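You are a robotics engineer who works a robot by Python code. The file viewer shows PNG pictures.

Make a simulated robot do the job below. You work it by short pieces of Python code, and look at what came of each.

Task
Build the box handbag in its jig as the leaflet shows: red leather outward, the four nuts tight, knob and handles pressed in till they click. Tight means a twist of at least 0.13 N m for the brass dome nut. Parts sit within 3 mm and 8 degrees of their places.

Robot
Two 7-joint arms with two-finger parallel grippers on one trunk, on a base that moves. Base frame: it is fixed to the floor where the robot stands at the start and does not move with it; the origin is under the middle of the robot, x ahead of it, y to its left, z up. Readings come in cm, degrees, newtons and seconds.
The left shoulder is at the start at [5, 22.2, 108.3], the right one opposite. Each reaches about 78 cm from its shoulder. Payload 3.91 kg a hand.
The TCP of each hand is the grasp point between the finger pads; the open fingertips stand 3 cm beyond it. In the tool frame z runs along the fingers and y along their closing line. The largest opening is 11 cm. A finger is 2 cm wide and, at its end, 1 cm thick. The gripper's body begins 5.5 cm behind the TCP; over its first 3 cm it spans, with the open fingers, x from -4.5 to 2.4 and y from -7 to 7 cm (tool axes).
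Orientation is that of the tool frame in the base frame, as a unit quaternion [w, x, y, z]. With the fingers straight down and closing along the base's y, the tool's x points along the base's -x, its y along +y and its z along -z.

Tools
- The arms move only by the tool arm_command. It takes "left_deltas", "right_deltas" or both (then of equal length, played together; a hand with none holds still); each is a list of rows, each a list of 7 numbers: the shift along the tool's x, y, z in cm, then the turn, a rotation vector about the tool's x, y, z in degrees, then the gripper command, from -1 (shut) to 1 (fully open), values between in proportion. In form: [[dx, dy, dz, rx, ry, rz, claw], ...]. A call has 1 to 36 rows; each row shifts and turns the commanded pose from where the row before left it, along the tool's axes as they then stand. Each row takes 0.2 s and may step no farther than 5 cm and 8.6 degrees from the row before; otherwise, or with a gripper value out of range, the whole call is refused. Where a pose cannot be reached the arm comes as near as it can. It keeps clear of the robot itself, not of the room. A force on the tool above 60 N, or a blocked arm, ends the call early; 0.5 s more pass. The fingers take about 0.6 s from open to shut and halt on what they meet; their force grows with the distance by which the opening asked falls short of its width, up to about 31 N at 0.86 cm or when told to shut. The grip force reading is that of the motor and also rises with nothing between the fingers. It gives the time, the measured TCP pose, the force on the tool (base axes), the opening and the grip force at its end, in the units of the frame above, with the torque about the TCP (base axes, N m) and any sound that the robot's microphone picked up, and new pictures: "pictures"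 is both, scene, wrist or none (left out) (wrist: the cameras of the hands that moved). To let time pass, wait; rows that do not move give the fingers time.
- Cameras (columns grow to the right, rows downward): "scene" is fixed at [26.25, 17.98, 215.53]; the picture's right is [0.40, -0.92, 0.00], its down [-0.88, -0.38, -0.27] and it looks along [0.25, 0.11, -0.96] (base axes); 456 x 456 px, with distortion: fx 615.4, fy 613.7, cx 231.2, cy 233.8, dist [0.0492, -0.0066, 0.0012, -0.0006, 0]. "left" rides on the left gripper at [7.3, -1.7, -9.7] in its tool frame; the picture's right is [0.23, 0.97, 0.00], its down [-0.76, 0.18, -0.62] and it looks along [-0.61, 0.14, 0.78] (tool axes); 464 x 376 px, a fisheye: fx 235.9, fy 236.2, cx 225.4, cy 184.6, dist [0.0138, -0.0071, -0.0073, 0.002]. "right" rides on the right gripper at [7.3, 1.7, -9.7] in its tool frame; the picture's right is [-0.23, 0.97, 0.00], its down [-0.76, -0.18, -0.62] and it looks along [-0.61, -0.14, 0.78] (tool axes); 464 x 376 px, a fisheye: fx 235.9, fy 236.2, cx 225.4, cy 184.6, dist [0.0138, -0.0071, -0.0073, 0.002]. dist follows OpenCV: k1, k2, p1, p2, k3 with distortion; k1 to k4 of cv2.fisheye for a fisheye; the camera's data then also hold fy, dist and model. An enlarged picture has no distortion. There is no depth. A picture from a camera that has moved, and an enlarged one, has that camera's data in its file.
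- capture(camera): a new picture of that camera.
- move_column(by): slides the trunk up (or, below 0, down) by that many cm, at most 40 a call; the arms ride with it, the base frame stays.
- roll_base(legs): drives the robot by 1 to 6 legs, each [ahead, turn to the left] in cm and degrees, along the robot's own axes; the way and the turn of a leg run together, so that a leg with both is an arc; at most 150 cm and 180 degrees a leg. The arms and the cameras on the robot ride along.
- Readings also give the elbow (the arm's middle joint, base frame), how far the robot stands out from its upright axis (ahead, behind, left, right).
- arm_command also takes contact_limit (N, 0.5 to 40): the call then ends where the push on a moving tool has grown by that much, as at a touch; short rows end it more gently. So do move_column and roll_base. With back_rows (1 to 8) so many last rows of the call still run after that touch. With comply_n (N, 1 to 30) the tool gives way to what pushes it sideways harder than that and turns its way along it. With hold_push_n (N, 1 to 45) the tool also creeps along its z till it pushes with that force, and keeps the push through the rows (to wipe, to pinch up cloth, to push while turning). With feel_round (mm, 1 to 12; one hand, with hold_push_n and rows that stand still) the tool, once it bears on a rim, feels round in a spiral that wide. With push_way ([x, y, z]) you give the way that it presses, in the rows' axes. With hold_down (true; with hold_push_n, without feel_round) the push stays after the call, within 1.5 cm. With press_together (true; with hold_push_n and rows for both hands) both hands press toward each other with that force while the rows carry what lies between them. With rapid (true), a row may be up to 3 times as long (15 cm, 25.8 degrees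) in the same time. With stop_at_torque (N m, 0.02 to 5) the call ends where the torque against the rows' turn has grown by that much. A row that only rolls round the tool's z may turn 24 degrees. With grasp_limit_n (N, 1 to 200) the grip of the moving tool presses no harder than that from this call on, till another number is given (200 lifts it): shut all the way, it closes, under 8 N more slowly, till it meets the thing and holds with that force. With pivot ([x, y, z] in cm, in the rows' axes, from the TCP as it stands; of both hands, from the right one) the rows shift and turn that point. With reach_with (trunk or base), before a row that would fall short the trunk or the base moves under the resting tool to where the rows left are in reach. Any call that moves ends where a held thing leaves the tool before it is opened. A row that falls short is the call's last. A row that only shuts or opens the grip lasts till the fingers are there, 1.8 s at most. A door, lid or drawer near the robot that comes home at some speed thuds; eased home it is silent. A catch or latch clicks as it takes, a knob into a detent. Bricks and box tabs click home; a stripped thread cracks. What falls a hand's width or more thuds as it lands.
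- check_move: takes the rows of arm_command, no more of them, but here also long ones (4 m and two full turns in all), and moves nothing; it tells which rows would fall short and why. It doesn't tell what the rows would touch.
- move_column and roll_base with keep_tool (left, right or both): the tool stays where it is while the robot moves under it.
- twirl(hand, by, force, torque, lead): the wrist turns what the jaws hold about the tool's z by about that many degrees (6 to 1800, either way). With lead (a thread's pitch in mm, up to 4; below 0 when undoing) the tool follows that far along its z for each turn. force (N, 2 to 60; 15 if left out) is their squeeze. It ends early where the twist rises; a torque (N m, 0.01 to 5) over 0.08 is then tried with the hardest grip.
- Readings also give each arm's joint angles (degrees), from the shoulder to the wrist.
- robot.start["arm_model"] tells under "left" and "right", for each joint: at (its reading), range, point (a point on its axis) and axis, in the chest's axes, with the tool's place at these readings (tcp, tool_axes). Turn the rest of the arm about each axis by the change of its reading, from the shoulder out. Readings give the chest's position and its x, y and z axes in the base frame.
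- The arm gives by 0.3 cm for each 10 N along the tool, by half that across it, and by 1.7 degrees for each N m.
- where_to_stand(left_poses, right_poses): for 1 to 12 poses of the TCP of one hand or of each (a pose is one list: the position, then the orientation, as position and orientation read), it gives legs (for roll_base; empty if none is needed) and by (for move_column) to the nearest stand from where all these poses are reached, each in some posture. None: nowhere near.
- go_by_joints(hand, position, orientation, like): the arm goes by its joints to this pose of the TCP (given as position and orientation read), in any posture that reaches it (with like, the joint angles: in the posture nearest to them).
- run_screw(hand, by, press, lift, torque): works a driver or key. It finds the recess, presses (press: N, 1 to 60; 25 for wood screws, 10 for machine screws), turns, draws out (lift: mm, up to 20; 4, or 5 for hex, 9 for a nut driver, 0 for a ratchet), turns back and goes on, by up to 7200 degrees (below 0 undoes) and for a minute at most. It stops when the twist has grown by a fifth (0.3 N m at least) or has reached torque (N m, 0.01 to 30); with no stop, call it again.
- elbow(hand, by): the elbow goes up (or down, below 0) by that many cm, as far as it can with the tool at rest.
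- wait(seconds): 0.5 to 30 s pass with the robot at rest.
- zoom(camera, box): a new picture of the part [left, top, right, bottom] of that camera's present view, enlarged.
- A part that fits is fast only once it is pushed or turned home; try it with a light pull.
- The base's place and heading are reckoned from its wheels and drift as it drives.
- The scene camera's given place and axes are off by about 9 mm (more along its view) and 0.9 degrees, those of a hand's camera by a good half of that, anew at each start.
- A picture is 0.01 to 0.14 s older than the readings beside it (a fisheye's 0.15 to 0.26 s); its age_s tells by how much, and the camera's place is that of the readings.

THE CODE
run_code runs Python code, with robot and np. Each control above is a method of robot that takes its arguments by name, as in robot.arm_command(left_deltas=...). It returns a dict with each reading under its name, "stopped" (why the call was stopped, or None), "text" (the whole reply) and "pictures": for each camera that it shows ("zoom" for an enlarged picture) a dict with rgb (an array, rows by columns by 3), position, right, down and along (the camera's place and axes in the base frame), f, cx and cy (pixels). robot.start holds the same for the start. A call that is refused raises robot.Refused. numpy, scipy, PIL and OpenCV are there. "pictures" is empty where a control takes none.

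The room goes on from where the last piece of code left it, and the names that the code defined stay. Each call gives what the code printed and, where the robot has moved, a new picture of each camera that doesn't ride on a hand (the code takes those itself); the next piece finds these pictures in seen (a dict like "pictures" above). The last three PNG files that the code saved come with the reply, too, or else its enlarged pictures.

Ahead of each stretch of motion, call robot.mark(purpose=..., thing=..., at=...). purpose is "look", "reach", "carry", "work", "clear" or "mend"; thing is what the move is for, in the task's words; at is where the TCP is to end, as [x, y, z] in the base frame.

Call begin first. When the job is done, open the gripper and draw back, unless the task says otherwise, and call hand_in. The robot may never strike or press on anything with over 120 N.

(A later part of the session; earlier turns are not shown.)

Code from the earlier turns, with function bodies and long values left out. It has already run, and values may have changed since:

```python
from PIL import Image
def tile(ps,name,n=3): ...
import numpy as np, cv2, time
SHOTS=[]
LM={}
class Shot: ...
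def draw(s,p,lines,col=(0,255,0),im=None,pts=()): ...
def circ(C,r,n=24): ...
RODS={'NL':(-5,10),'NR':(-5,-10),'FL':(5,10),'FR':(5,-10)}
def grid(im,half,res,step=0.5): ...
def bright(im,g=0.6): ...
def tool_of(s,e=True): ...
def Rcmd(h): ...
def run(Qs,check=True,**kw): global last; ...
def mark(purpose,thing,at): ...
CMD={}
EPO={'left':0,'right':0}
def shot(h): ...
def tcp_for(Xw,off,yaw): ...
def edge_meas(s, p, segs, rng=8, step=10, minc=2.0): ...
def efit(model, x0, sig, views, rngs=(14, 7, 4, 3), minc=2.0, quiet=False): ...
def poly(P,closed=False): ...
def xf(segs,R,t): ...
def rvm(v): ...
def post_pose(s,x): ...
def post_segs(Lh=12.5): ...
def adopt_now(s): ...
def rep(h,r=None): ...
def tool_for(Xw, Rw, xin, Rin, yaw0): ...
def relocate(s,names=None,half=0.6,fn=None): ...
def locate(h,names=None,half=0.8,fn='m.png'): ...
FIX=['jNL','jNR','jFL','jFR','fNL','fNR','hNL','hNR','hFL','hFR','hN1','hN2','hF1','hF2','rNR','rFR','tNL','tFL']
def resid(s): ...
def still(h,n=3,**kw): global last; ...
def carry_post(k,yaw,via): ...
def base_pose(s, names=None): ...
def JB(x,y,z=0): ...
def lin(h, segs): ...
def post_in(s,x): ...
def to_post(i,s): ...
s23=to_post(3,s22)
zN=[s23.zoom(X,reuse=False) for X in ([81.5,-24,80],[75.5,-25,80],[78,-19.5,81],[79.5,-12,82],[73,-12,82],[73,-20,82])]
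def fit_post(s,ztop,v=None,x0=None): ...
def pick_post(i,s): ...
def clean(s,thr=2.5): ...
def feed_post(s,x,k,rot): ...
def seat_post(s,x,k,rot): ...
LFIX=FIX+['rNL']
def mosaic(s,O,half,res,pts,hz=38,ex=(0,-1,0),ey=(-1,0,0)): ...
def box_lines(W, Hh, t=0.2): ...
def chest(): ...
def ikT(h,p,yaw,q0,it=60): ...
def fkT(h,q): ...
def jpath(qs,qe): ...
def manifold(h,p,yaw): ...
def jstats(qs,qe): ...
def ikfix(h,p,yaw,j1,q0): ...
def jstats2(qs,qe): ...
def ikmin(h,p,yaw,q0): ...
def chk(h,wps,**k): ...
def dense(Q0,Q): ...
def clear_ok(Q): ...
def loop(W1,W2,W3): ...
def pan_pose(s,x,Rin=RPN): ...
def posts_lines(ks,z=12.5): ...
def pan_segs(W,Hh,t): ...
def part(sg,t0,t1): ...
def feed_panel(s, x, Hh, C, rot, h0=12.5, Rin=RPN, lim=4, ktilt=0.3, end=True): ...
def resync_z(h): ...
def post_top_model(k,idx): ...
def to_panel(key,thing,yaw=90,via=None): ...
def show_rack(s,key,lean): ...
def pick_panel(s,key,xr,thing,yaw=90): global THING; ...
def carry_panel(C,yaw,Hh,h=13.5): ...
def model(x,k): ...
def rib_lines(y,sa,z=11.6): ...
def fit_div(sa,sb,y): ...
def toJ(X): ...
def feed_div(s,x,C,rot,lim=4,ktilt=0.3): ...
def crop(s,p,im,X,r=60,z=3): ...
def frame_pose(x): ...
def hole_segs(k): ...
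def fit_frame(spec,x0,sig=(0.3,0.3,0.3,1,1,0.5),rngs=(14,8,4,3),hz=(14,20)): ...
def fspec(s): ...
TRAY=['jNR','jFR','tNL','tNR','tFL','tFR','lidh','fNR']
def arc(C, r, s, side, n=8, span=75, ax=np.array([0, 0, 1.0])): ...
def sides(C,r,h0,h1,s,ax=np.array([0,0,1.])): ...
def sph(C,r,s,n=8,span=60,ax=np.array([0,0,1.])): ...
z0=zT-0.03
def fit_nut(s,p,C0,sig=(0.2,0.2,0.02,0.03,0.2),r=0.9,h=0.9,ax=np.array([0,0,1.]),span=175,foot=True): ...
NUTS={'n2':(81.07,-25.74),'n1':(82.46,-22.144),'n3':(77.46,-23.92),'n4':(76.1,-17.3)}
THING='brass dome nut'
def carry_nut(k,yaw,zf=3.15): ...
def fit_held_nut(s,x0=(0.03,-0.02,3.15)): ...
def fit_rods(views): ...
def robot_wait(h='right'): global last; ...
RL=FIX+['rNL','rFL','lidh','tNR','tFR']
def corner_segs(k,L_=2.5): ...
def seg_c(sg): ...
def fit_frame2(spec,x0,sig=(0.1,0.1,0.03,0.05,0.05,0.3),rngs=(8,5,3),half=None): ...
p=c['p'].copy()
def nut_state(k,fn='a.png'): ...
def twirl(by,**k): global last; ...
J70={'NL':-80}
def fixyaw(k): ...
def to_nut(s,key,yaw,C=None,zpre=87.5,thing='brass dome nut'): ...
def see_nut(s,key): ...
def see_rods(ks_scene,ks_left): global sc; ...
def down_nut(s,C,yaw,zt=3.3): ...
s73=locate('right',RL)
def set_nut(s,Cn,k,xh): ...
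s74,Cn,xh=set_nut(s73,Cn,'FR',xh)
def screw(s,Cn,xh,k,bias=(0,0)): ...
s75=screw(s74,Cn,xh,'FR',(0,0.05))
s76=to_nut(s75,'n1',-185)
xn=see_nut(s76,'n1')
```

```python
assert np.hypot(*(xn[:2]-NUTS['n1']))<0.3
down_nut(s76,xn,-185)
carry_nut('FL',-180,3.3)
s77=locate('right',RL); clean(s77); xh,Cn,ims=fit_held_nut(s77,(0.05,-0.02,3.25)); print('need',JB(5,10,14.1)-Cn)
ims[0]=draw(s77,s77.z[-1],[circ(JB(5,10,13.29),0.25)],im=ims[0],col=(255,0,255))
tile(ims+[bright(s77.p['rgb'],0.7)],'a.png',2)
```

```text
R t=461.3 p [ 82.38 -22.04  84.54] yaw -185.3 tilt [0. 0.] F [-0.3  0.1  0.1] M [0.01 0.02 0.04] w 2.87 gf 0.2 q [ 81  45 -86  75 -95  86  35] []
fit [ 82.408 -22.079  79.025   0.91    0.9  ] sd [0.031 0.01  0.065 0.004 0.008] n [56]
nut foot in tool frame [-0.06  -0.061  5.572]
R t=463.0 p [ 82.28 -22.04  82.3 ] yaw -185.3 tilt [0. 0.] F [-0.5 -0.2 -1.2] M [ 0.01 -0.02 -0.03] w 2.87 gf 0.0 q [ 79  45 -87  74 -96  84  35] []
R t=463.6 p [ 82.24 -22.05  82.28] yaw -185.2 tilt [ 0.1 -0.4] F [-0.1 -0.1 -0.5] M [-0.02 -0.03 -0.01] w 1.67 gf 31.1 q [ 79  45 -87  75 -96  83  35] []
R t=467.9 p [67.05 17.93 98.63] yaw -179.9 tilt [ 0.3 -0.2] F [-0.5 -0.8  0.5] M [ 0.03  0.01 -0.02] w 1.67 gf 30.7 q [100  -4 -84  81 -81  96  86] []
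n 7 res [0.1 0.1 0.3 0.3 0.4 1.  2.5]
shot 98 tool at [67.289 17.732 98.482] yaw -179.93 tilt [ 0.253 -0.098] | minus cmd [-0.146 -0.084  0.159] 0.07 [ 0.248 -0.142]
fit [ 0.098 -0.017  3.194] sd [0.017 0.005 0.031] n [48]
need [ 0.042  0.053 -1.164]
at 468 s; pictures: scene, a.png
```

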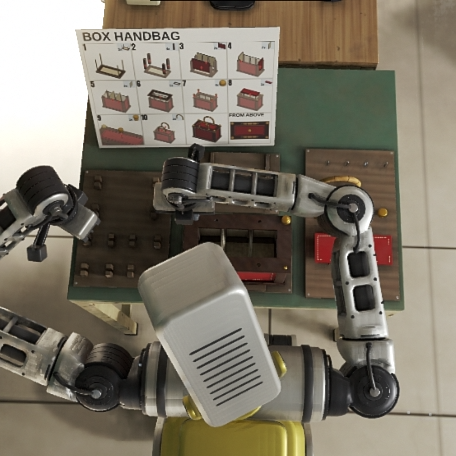

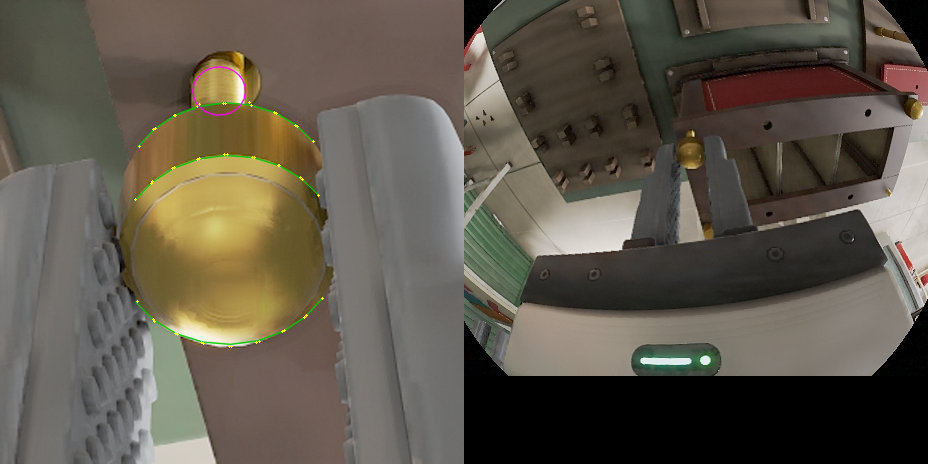

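```python
s78,Cn,xh=set_nut(s77,Cn,'FL',xh)
e=toJ(Cn)[0]-np.r_[RODS['FL'],0]
if e[2]<13.7: s79=screw(s78,Cn,xh,'FL',-0.5*e[:2])
```

```text
R t=469.2 p [67.41 17.75 97.77] yaw -179.8 tilt [-0.2 -0.2] F [-0.3 -0.1  0.2] M [ 0.02 -0.03  0.  ] w 1.67 gf 30.9 q [100  -5 -85  80 -82  96  86] []
n 7 res [0.1 0.2 0.3 0.4 0.4 0.4 2.4]
shot 99 tool at [67.486 17.714 97.687] yaw -179.88 tilt [-0.208 -0.139] | minus cmd [ 0.154 -0.071  0.069] 0.05 [-0.334 -0.089]
fit [ 0.109 -0.016  3.173] sd [0.017 0.006 0.03 ] n [48]
need [-0.167  0.098 -0.391]
R t=471.8 p [67.3  17.82 96.78] yaw -179.8 tilt [-0.2 -0.2] F [-0.1 -0.1  0.6] M [-0.01  0.    0.01] w 1.67 gf 31.0 q [ 99  -5 -86  81 -82  95  86] ["stopped in row 9 (right hand): the force on the tool changed by as much as was asked; the commanded pose now lies on the row's line, as far along as t"]
R t=472.3 p [67.3  17.82 96.78] yaw -179.8 tilt [-0.2 -0.2] F [-0.4 -0.8  0.7] M [ 0.01 -0.02  0.01] w 1.67 gf 31.0 q [ 99  -5 -86  81 -82  95  86] []
n 6 res [0.1 0.3 0.3 0.3 0.5 2.3]
shot 100 tool at [67.333 17.831 96.786] yaw -179.91 tilt [-0.217 -0.175] | minus cmd [ 0.152 -0.042  0.309] 0.03 [-0.344 -0.126]
fit [ 0.108 -0.017  3.179] sd [0.017 0.006 0.03 ] n [48]
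nut foot [ 0.016  0.019 13.584]
R t=473.2 p [67.32 18.   96.81] yaw -179.8 tilt [-0.2 -0.2] F [ 0.2 -0.8  0.2] M [-0.    0.02 -0.01] w 2.58 gf 0.0 q [ 99  -5 -86  80 -82  95  86] []
R t=536.1 p [67.44 17.77 96.68] yaw -250.7 tilt [0.2 0.3] F [ 0.8 -0.2 -0.4] M [-0.02  0.04  0.01] w 2.8 gf 0.2 q [105  -4 -93  80 -74  88 155] ['fingers rolled: 1150.0', 'strokes: 7']
['fingers rolled: 1150.0', 'strokes: 7']
R t=536.6 p [67.43 17.78 96.68] yaw -250.7 tilt [0.2 0.3] F [ 0.6 -0.6 -0.5] M [-0.04 -0.    0.01] w 2.8 gf 0.2 q [105  -4 -93  80 -74  88 155] []
n 4 res [0.5 0.7 0.7 2.9]
shot 101 tool at [67.493 17.779 96.646] yaw -250.72 tilt [0.108 0.352] | minus cmd [ 0.06  -0.059 -0.034] 0.02 [0.325 0.527]
fit [-0.065 -0.003  3.193] sd [0.02  0.006 0.036] n [48]
nut foot [ 0.019  0.031 13.43 ]
at 537 s; pictures: scene, a.png
```

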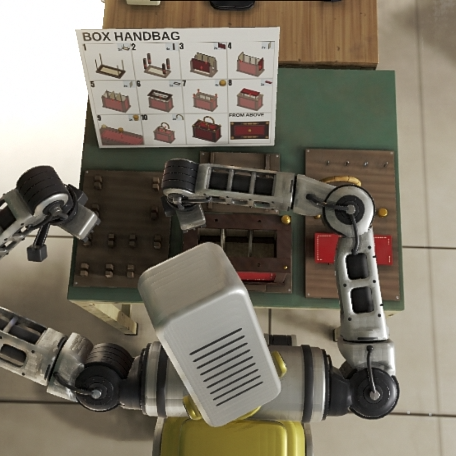

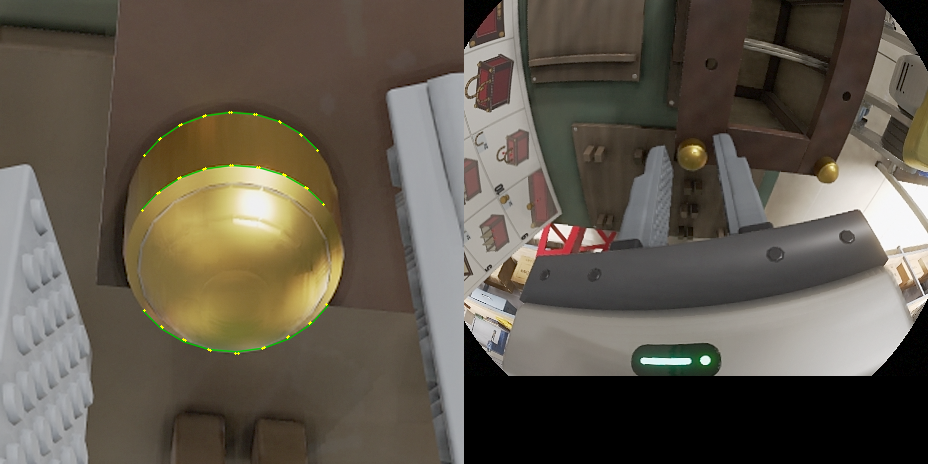

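```python
mark('work',THING,CMD['right']['p']+[0,0,-0.05])
twirl(600,lead=0.8,force=15,torque=0.18); fixyaw('FL')
robot_wait(); s80=locate('right',RL); clean(s80); xh,Cn,ims=fit_held_nut(s80,(0,0,3.22)); print('nut foot',toJ(Cn)[0]-np.r_[RODS['FL'],0],CMD['right']['yaw']); tile(ims,'a.png',2)
```

```text
R t=567.4 p [67.44 17.93 96.53] yaw -144.0 tilt [-0.3  0.4] F [-0.2 -0.2 -0.7] M [-0.03 -0.01  0.04] w 2.76 gf 0.0 q [100  -5 -88  80 -80  93  49] ['fingers rolled: 245.0', 'strokes: 4', 'stopped: the twist at the wrist rose to the torque asked for']
['fingers rolled: 245.0', 'strokes: 4', 'stopped: the twist at the wrist rose to the torque asked for']
R t=567.9 p [67.44 17.94 96.54] yaw -144.0 tilt [-0.2  0.3] F [-0.7 -0.5 -0.7] M [-0.01  0.01  0.02] w 2.76 gf 0.1 q [100  -5 -88  80 -80  93  49] []
n 9 res [0.1 0.2 0.2 0.2 0.2 0.2 0.2 0.3 0.6]
shot 102 tool at [67.466 17.845 96.563] yaw -143.83 tilt [-0.264  0.377] | minus cmd [0.033 0.007 0.033] 0.13 [-0.047  0.552]
fit [-0.007 -0.012  3.208] sd [0.018 0.006 0.033] n [48]
nut foot [-0.003  0.02  13.332] -143.958328111661
at 568 s; pictures: scene, a.png
```

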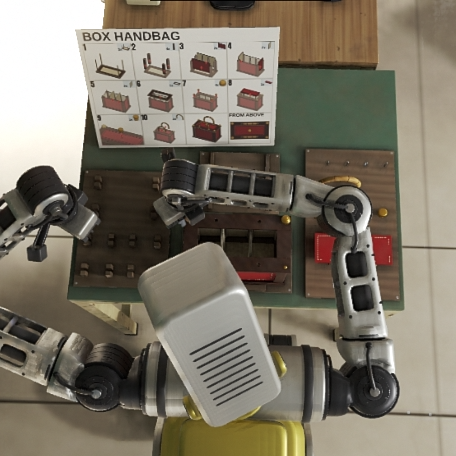

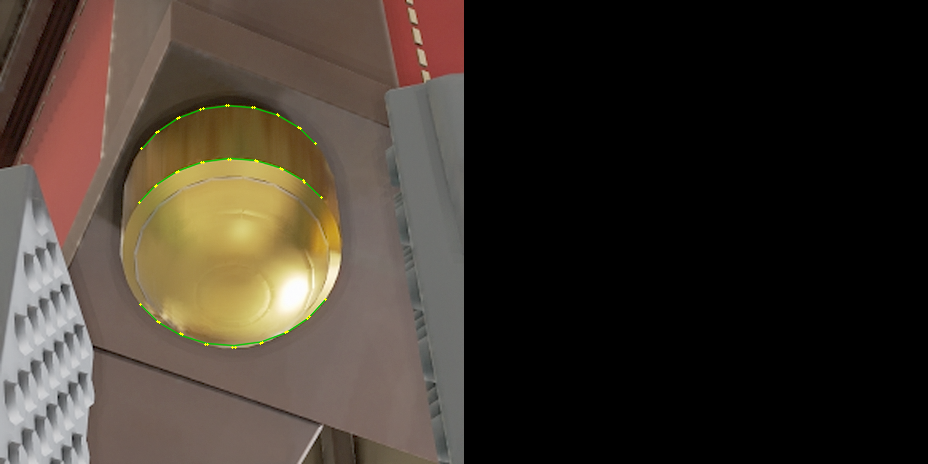

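```python
sc=Shot('scene')
def hcurve(hl,rz,n=10):
    t=np.linspace(0,np.pi,n+1); return np.r_[[[0,4.5,1.2]],np.c_[0*t,4.5*np.cos(t),hl+rz*np.sin(t)],[[0,-4.5,1.2]]]
def tube(Pw,r,s):
    cam=s.pose()[1]; Tn=np.gradient(Pw,axis=0); N=np.cross(Tn,Pw-cam); N/=np.linalg.norm(N,axis=1)[:,None]
    return poly(Pw+r*N)+poly(Pw-r*N)
def hpose(x): return np.r_[x[0],x[1],z0],rvm([0,x[2],x[3]])
HV={1:[(sc,sc.zoom([79.5,-15,85],half=32,reuse=False)),(s23,zN[2]),(s23,zN[3])],2:[(sc,sc.zoom([73,-15,85],half=32,reuse=False)),(s23,zN[4]),(s23,zN[5])]}
HX={}; allim=[]
for i,a0 in ((1,79.45),(2,73.0)):
    def model(x,k):
        O,Rh=hpose(x); return tube(hcurve(x[4],x[5],14)@Rh.T+O,x[6],HV[i][k][0])
    x,ims=efit(model,[a0,-14.9,0,0,3.5,4.5,0.6],[0.2,0.2,3,1,1,0.5,0.05],HV[i],rngs=(40,25,14,8,4,3)); HX[i]=x; allim+=ims
tile(allim,'a.png',3)
```

```text
fit [ 79.633 -14.913  -6.714   0.824   3.687   3.302   0.623] sd [0.045 0.009 0.414 0.124 0.043 0.049 0.004] n [40, 68, 68]
fit [ 72.984 -14.883   0.641   0.14    3.875   4.719   0.575] sd [0.048 0.007 0.364 0.181 0.045 0.055 0.004] n [33, 51, 57]
at 568 s; pictures: a.png
```

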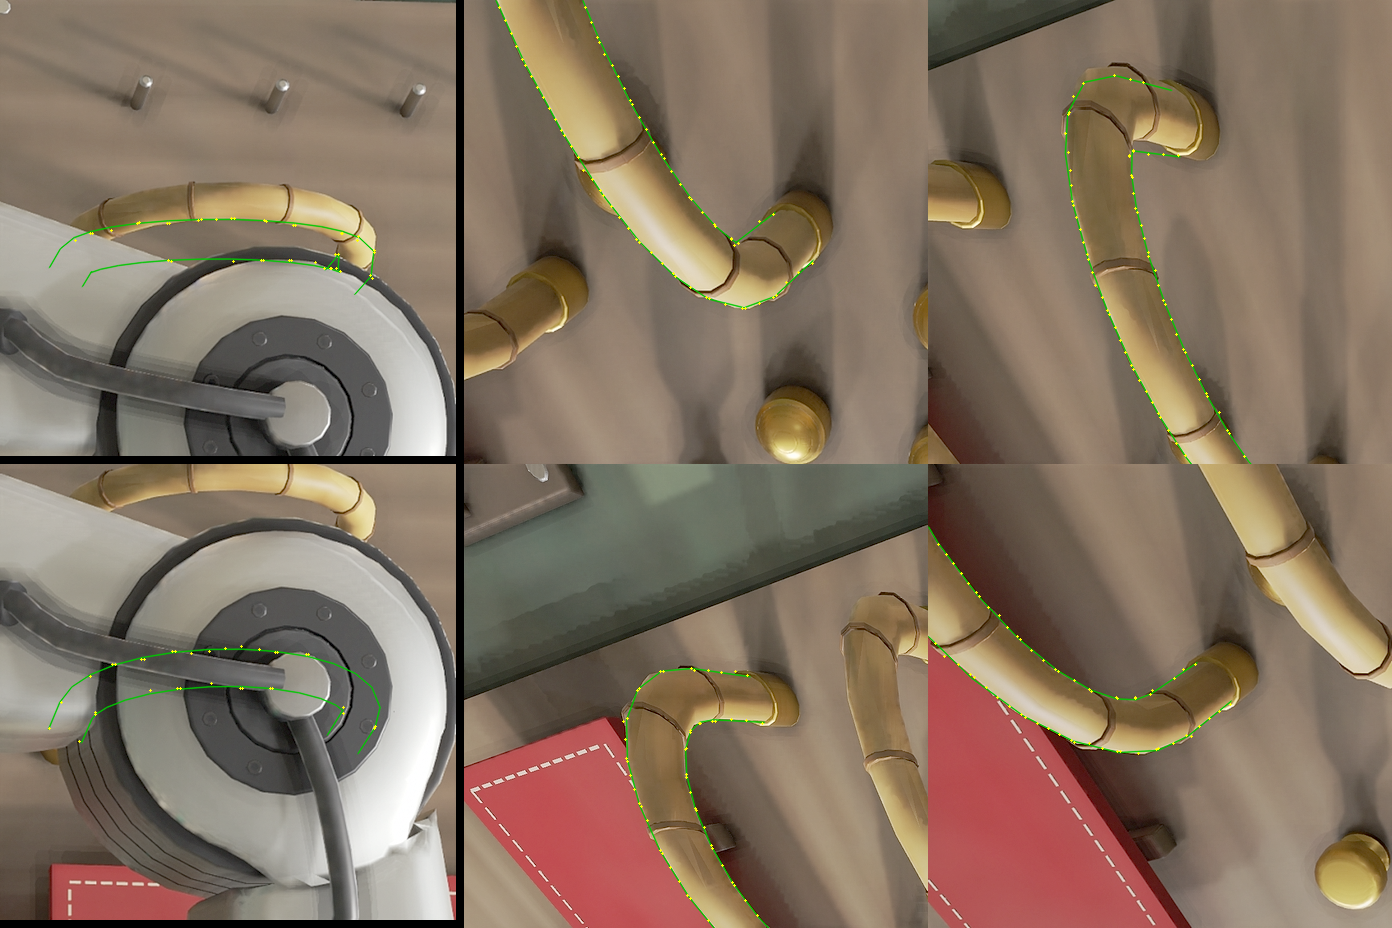

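```python
import inspect
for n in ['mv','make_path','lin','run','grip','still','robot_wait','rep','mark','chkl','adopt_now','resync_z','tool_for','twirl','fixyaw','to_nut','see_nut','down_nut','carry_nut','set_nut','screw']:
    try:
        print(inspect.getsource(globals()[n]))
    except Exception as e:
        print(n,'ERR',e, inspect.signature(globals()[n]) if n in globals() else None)
```

```text
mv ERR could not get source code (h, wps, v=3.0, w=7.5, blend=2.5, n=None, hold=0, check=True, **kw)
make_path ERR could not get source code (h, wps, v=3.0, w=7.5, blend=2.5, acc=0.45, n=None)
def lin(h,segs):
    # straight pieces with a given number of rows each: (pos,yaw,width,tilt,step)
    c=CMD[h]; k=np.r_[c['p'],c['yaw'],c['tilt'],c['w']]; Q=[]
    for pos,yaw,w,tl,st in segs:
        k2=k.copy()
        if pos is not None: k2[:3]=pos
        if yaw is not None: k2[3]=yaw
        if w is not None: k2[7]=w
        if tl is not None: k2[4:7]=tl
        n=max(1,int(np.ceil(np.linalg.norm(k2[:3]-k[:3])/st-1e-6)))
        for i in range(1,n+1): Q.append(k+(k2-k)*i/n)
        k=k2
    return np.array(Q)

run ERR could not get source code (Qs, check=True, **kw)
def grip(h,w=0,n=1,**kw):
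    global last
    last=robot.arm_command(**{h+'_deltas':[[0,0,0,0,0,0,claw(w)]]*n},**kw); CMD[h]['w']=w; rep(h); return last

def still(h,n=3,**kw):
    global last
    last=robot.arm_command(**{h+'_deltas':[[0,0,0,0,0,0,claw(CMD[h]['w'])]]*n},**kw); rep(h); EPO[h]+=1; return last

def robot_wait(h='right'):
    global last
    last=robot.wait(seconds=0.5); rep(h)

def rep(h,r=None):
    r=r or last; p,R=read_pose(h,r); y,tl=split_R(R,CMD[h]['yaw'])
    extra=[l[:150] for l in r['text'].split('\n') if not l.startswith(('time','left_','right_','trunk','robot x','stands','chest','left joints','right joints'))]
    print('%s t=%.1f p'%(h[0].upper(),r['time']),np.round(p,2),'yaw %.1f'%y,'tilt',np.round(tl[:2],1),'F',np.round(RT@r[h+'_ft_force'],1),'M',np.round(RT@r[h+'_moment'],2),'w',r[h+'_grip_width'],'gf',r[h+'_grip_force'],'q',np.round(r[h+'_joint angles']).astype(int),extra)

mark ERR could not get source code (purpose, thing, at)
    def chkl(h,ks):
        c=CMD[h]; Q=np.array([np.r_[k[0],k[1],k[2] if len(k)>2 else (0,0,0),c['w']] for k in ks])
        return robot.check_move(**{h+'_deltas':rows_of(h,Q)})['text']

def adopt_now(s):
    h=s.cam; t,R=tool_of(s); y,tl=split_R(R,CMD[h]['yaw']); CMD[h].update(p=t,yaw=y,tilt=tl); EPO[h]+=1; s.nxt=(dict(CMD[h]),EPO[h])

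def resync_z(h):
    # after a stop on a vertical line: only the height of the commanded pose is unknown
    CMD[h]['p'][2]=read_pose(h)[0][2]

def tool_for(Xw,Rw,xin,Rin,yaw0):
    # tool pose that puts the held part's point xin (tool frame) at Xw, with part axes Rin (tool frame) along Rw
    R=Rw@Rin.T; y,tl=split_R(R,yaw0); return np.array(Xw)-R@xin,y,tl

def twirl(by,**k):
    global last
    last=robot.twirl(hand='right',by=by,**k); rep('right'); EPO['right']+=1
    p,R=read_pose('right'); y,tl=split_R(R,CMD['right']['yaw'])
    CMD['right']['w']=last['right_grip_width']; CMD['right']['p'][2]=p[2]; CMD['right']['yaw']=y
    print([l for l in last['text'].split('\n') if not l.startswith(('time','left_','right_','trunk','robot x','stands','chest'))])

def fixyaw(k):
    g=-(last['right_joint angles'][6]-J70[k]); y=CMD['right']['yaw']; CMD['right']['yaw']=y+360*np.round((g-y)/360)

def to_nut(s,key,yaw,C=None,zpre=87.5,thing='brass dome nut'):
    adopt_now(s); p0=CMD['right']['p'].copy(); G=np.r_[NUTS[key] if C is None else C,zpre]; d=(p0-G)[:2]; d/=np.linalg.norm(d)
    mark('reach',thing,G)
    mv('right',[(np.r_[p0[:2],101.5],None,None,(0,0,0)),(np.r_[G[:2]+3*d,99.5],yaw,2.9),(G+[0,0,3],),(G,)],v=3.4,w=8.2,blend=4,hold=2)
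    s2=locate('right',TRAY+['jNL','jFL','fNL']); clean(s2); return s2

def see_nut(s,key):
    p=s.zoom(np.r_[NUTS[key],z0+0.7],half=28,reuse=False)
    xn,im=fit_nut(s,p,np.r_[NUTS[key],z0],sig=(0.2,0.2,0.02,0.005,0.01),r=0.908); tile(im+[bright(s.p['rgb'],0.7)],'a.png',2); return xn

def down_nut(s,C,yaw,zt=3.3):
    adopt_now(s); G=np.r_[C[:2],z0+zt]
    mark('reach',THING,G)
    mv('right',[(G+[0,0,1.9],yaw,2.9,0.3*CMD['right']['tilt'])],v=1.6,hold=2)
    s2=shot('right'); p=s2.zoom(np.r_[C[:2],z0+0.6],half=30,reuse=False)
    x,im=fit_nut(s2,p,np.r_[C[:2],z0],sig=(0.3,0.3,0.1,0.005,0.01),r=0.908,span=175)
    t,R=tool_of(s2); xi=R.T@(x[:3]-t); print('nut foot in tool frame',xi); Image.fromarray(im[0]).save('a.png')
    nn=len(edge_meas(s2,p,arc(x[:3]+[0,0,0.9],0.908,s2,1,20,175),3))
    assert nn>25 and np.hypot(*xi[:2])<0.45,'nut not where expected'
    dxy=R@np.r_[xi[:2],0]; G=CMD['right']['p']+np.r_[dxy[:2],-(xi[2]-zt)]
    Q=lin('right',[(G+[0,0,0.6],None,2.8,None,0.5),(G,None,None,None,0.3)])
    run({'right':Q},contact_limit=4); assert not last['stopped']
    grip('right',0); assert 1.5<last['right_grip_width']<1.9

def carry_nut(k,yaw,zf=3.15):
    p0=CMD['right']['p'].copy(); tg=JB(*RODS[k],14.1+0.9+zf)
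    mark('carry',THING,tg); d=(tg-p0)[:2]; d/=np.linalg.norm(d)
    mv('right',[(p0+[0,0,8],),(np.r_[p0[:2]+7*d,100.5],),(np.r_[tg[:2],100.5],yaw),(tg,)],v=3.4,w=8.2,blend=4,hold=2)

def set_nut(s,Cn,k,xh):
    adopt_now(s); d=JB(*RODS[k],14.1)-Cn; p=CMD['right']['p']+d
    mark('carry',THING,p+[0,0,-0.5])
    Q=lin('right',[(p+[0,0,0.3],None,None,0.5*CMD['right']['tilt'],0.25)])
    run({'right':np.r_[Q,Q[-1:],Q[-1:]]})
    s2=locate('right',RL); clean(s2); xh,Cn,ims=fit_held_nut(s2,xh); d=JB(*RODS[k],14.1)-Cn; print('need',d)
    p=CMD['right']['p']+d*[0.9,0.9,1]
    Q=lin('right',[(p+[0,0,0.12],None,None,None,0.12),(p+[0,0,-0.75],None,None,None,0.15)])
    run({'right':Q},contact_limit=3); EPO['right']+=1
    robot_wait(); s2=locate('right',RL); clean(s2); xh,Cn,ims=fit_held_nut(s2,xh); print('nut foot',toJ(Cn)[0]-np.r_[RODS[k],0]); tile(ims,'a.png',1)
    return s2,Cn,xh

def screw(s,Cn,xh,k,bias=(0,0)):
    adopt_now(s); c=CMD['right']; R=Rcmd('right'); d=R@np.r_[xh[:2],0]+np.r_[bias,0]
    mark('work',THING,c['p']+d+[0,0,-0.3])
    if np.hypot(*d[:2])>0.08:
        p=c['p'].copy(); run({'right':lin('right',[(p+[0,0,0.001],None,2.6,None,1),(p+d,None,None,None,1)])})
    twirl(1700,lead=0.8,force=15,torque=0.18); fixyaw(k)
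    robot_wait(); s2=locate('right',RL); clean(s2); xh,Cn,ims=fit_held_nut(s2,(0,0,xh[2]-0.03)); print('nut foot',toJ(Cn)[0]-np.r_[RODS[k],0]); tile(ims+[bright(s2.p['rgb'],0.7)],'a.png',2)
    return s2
at 568 s; pictures: none, as the robot has not moved
```

```python
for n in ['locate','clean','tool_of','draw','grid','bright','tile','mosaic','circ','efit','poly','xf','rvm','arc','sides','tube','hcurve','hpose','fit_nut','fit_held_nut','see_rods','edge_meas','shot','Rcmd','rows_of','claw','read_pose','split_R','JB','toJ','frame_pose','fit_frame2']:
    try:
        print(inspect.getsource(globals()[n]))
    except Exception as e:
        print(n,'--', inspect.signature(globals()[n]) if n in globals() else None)
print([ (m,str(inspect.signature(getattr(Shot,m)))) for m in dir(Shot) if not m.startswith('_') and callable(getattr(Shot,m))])
print(NUTS, CMD)
print({k:np.round(v,2) for k,v in LM.items()})
print(TRAY,RL,LFIX,FIX)
sc=Shot('scene')
p=sc.zoom(np.array([72,-18,80.]),half=60,reuse=False)
Image.fromarray(bright(p['rgb'],0.8)).save('a.png')
```

```text
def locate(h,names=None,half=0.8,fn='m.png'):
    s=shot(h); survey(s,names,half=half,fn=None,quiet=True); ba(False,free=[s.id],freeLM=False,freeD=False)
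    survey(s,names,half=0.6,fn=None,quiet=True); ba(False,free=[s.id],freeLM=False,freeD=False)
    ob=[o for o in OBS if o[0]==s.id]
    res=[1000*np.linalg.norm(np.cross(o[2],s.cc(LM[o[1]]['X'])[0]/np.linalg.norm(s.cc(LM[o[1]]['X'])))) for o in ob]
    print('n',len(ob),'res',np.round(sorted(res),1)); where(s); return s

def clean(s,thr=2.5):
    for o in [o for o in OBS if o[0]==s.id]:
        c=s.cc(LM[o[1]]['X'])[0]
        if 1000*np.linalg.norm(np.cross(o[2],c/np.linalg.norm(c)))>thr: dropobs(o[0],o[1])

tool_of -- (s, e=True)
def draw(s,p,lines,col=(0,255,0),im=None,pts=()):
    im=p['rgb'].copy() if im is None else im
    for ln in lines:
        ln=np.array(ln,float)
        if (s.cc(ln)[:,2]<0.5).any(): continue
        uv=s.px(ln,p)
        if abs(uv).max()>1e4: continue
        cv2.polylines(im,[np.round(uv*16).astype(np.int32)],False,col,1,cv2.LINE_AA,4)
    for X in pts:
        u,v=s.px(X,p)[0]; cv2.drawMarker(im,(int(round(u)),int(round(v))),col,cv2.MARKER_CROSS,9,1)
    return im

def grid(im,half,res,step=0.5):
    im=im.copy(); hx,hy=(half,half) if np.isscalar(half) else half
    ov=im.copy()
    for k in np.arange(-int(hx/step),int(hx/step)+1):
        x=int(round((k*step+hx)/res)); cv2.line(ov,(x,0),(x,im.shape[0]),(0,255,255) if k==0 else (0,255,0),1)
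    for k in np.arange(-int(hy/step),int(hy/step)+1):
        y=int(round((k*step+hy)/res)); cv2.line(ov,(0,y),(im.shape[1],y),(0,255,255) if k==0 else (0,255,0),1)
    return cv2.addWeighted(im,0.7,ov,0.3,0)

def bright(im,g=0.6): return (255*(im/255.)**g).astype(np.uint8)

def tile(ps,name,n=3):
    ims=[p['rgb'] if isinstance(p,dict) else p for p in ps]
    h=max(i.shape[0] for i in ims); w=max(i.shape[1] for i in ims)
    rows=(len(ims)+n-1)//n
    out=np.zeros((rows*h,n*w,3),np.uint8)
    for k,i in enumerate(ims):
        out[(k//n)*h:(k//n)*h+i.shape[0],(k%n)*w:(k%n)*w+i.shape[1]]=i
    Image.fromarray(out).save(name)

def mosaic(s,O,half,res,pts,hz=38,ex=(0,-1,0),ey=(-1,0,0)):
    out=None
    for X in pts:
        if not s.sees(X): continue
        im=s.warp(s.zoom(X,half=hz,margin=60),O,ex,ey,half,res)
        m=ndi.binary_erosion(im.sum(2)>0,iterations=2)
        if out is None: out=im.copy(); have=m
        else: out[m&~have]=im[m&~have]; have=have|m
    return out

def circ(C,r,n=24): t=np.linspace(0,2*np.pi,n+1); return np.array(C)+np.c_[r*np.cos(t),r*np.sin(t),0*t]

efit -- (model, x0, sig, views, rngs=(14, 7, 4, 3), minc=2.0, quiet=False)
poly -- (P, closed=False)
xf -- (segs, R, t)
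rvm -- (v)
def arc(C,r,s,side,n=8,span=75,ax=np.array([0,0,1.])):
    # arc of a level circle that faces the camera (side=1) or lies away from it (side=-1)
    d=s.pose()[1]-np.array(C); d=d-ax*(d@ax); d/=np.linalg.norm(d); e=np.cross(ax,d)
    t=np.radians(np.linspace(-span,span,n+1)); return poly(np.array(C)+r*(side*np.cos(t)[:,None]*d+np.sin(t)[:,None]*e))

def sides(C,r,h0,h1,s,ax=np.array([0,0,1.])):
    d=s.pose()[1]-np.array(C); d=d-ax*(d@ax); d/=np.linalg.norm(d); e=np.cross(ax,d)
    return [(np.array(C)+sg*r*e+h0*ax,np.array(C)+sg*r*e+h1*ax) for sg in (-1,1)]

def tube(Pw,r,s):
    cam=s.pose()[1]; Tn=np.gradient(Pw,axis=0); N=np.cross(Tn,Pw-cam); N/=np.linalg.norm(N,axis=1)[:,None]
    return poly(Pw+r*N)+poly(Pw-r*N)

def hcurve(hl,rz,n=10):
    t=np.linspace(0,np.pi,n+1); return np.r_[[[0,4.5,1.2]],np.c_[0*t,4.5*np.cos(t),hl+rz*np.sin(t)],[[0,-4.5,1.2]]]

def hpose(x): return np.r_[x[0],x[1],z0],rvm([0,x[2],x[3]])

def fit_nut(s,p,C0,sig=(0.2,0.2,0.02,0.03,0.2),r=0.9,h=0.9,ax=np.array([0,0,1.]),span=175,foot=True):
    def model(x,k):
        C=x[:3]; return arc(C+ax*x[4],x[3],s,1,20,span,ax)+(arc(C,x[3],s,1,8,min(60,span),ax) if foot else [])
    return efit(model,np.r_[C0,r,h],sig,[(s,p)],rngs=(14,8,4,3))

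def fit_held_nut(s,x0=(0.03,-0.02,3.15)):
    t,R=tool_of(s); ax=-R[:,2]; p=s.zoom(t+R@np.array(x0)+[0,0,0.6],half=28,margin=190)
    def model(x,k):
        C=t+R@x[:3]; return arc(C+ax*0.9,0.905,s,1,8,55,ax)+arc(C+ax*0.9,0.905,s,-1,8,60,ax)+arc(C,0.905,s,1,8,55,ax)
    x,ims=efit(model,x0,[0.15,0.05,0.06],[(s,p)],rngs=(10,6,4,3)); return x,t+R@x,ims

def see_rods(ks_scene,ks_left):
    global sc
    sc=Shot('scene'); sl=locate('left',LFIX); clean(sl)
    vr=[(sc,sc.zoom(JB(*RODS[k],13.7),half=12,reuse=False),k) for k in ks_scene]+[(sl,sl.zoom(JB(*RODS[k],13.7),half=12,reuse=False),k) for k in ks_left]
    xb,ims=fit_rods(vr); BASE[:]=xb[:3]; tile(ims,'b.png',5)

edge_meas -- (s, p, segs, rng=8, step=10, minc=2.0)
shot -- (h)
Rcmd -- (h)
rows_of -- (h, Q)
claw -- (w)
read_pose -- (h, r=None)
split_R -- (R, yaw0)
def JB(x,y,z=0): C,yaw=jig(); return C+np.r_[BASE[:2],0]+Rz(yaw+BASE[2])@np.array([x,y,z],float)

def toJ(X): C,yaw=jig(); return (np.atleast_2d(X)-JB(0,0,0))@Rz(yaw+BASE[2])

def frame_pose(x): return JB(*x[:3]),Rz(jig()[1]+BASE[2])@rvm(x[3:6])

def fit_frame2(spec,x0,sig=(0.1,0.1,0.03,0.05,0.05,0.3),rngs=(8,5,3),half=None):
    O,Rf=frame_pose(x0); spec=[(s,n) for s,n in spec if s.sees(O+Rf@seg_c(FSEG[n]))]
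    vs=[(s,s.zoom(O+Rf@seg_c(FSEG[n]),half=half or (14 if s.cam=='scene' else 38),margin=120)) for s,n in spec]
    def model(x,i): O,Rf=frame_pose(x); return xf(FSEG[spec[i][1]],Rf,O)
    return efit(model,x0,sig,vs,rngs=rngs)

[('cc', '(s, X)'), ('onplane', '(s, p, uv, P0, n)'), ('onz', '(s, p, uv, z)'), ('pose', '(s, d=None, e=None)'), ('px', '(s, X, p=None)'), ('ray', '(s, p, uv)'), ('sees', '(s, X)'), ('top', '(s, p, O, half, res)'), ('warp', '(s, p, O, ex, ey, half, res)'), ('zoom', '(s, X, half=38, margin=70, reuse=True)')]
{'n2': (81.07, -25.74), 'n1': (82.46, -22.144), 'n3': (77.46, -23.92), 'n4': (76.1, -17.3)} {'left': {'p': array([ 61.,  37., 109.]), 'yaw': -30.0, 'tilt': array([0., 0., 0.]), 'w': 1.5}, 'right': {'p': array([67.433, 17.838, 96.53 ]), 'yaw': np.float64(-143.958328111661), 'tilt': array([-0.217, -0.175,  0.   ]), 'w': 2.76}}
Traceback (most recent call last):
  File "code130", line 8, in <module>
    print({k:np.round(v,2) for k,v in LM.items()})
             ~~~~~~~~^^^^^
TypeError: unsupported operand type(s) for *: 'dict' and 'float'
at 568 s; pictures: none, as the robot has not moved
```

```python
print({k:np.round(v['X'],2).tolist() for k,v in LM.items()})
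print(TRAY,RL,LFIX,FIX)
sc=Shot('scene')
p=sc.zoom(np.array([72,-18,80.]),half=60,reuse=False)
p2=sc.zoom(np.array([76,-15,84.]),half=32,reuse=False)
tile([bright(p['rgb'],0.8),bright(p2['rgb'],0.8)],'a.png',2)
print(sc.pose())
```

```text
{'jNL': [55.39, 19.75, 78.82], 'jNR': [55.48, -4.27, 78.82], 'jFL': [69.43, 19.82, 78.82], 'jFR': [69.49, -4.2, 78.82], 'fNL': [74.02, 16.72, 79.01], 'fNR': [74.07, -1.11, 79.01], 'lFL': [65.83, 16.2, 80.02], 'lFR': [65.88, -0.6, 80.03], 'lNR': [59.07, -0.64, 80.02], 'lNL': [59.02, 16.17, 80.02], 'hNL': [75.93, 17.83, 80.67], 'hN1': [76.35, 12.33, 80.66], 'hN2': [76.38, 3.32, 80.66], 'hNR': [76.0, -2.18, 80.67], 'hFL': [85.94, 17.87, 80.66], 'hF1': [85.56, 12.35, 80.66], 'hF2': [85.58, 3.36, 80.66], 'hFR': [86.01, -2.15, 80.67], 'tNL': [54.59, -8.58, 79.02], 'tNR': [54.66, -28.39, 79.02], 'tFL': [89.43, -8.43, 79.01], 'rNL': [55.4, 43.87, 79.03], 'rNR': [55.48, 24.04, 79.03], 'rFR': [82.3, 24.17, 79.03], 'lidh': [65.03, -18.43, 81.14], 'ph1': [86.02, -12.96, 91.52], 'ph2': [86.03, -17.46, 91.53], 'ph3': [86.05, -21.97, 91.53], 'ph4': [86.06, -26.47, 91.53], 'tFR': [89.49, -28.28, 79.01], 'rFL': [82.33, 43.87, 79.08]}
['jNR', 'jFR', 'tNL', 'tNR', 'tFL', 'tFR', 'lidh', 'fNR'] ['jNL', 'jNR', 'jFL', 'jFR', 'fNL', 'fNR', 'hNL', 'hNR', 'hFL', 'hFR', 'hN1', 'hN2', 'hF1', 'hF2', 'rNR', 'rFR', 'tNL', 'tFL', 'rNL', 'rFL', 'lidh', 'tNR', 'tFR'] ['jNL', 'jNR', 'jFL', 'jFR', 'fNL', 'fNR', 'hNL', 'hNR', 'hFL', 'hFR', 'hN1', 'hN2', 'hF1', 'hF2', 'rNR', 'rFR', 'tNL', 'tFL', 'rNL', 'rFL'] ['jNL', 'jNR', 'jFL', 'jFR', 'fNL', 'fNR', 'hNL', 'hNR', 'hFL', 'hFR', 'hN1', 'hN2', 'hF1', 'hF2', 'rNR', 'rFR', 'tNL', 'tFL']
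(array([[ 0.035, -0.964,  0.263],
       [-0.999, -0.033,  0.013],
       [-0.004, -0.263, -0.965]]), array([ 30.818,   7.359, 216.242]))
at 568 s; pictures: a.png
```

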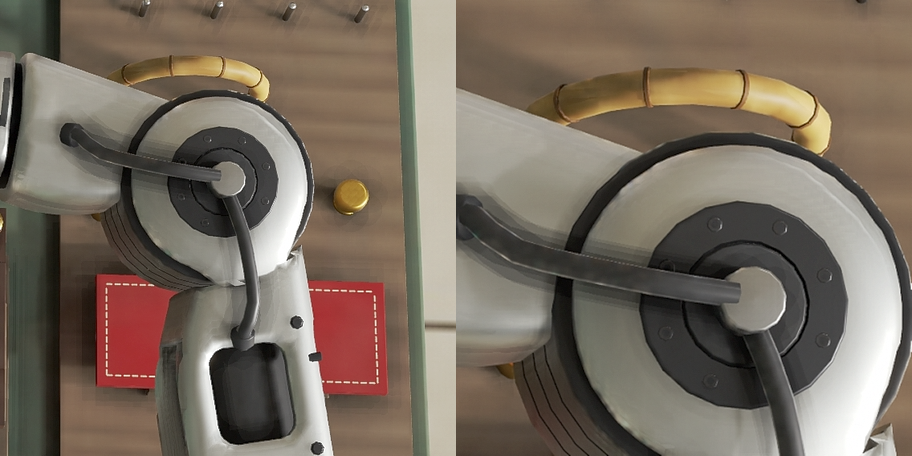

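```python
sl=locate('left',LFIX); clean(sl)
t,R=tool_of(s80)
p=sl.zoom(t+[0,0,4],half=110,reuse=False)
def body(t,R):
    L=[]
    for z in (-5.5,-8.5):
        L.append([t+R@np.array(v) for v in [(-4.5,-7,z),(2.4,-7,z),(2.4,7,z),(-4.5,7,z),(-4.5,-7,z)]])
    return L
im=draw(sl,p,body(t,R),im=bright(p['rgb'],0.7),pts=[t,t+R@[0,0,3]])
tile([bright(sl.p['rgb'],0.7),im],'a.png',2)
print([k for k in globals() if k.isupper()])
```

```text
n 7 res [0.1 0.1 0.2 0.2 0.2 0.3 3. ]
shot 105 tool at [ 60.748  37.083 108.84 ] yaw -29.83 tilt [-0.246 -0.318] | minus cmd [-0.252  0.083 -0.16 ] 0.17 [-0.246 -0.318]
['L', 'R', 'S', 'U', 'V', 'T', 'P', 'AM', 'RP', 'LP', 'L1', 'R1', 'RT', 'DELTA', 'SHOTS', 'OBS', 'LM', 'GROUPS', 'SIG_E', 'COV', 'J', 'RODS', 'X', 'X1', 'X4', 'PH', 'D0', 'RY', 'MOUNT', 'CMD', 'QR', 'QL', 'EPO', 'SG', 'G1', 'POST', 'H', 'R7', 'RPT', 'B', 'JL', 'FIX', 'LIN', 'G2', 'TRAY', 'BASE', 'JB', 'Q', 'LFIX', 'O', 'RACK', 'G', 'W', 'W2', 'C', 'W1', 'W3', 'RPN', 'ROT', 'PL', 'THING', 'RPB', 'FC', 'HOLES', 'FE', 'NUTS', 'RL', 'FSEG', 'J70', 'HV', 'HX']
at 568 s; pictures: a.png
```

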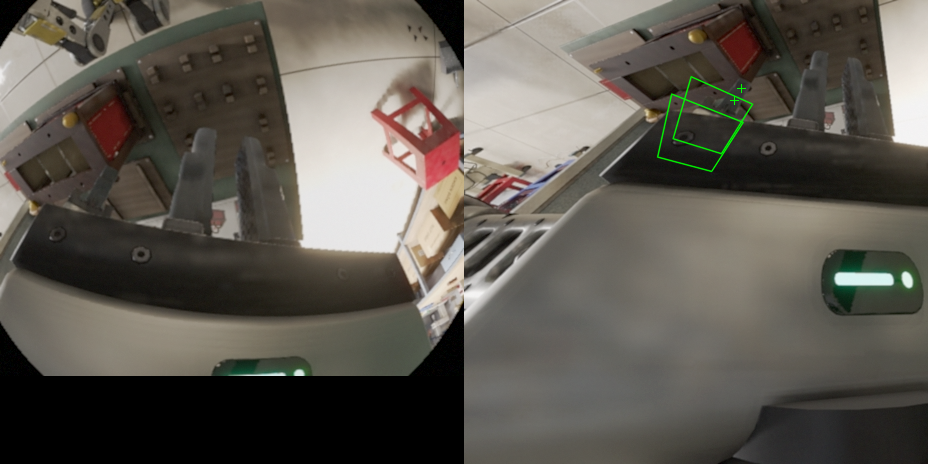

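```python
print(type(SHOTS),len(SHOTS)); s=SHOTS[100] if isinstance(SHOTS,list) else list(SHOTS.values())[100]
print(s.__dict__.keys())
SH=SHOTS if isinstance(SHOTS,list) else list(SHOTS.values())
sel=[s for s in SH if s.cam=='left']
print([(s.id) for s in sel])
ims=[]
for s in sel:
    im=cv2.resize(bright(s.p['rgb'],0.7),(232,188)); cv2.putText(im,str(s.id),(3,180),0,0.6,(0,255,0),2); ims.append(im)
tile(ims,'a.png',6)
```

```text
<class 'list'> 106
dict_keys(['cam', 'epoch', 'p', 'R0', 't0', 'z', 'e', 'id', 'reading', 'cmd', 'epo', 'good', 'nxt'])
[1, 4, 8, 12, 16, 35, 37, 39, 41, 43, 45, 46, 48, 49, 51, 53, 55, 56, 60, 63, 64, 72, 78, 82, 88, 96, 105]
at 568 s; pictures: a.png
```

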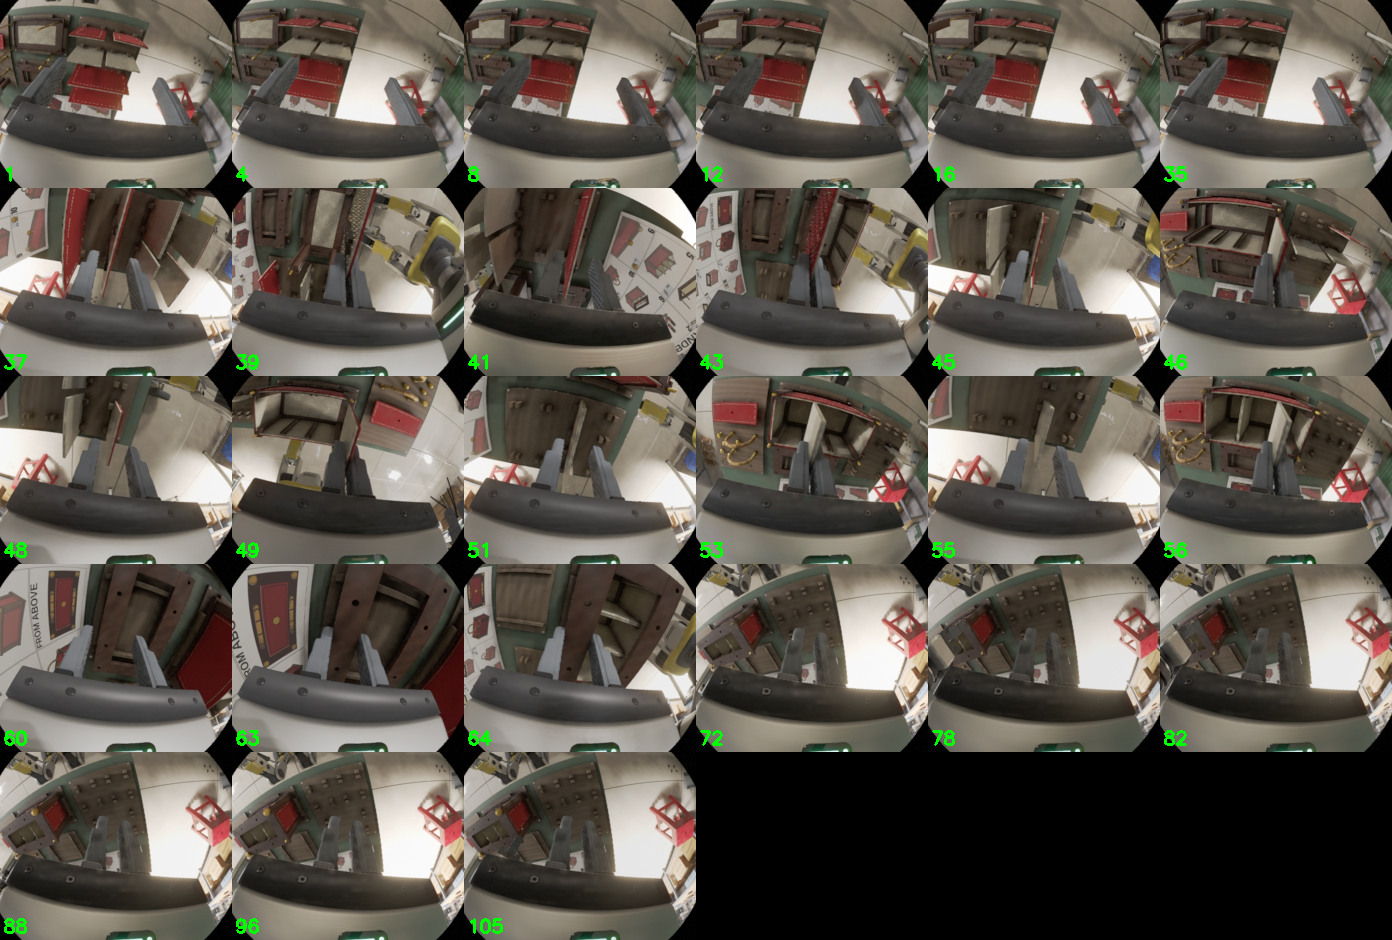

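```python
sel=[s for s in SH if s.cam=='right' and s.id>64]
ims=[]
for s in sel:
    im=cv2.resize(bright(s.p['rgb'],0.7),(232,188)); cv2.putText(im,str(s.id),(3,180),0,0.6,(0,255,0),2); ims.append(im)
tile(ims,'a.png',6)
s=shot('right'); sc=Shot('scene')
tile([bright(s.p['rgb'],0.7),bright(sc.p['rgb'],0.8)],'b.png',2)
```

```text
at 568 s; pictures: a.png, b.png
```

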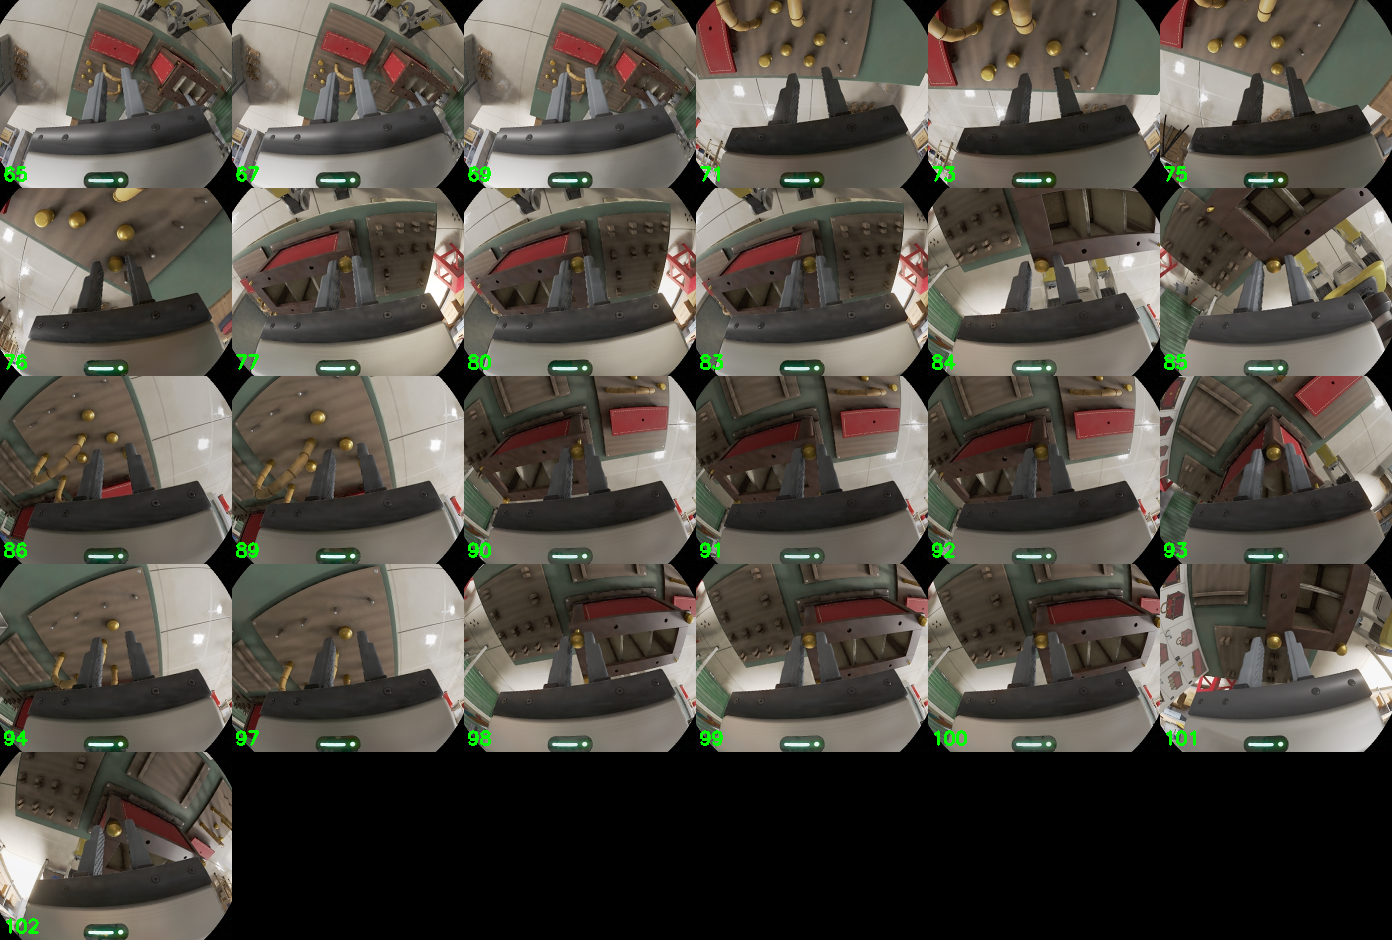

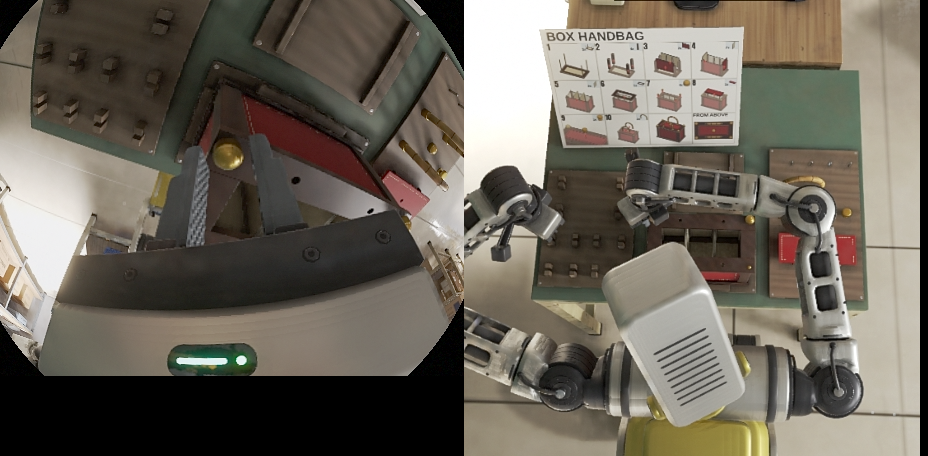

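```python
s=s80; t,R=tool_of(s)
p=s.zoom(t+R@[1,0,-2],half=125,reuse=False)
im=s.warp(p,t+R@[1,0,-1.5],R[:,1],-R[:,2],(6,5),0.025)
im=grid(bright(im,0.6),(6,5),0.025,1.0)
im2=draw(s,s.p,[[t+R@np.array([2.4,y,z]) for y in np.linspace(-7,7,15)] for z in (-5.5,-8.5)],im=bright(s.p['rgb'],0.7))
tile([im,im2],'a.png',2)
print(HX, [(v[0].id,v[0].cam) for v in HV] if isinstance(HV,list) else {k:[(v[0].id,v[0].cam) for v in HV[k]] for k in HV})
p=s.zoom(np.array([76,-15,84.]),half=50,reuse=False)
Image.fromarray(bright(p['rgb'],0.7)).save('b.png')
```

```text
{1: array([ 79.633, -14.913,  -6.714,   0.824,   3.687,   3.302,   0.623]), 2: array([ 72.984, -14.883,   0.641,   0.14 ,   3.875,   4.719,   0.575])} {1: [(103, 'scene'), (26, 'right'), (26, 'right')], 2: [(103, 'scene'), (26, 'right'), (26, 'right')]}
at 568 s; pictures: a.png, b.png
```

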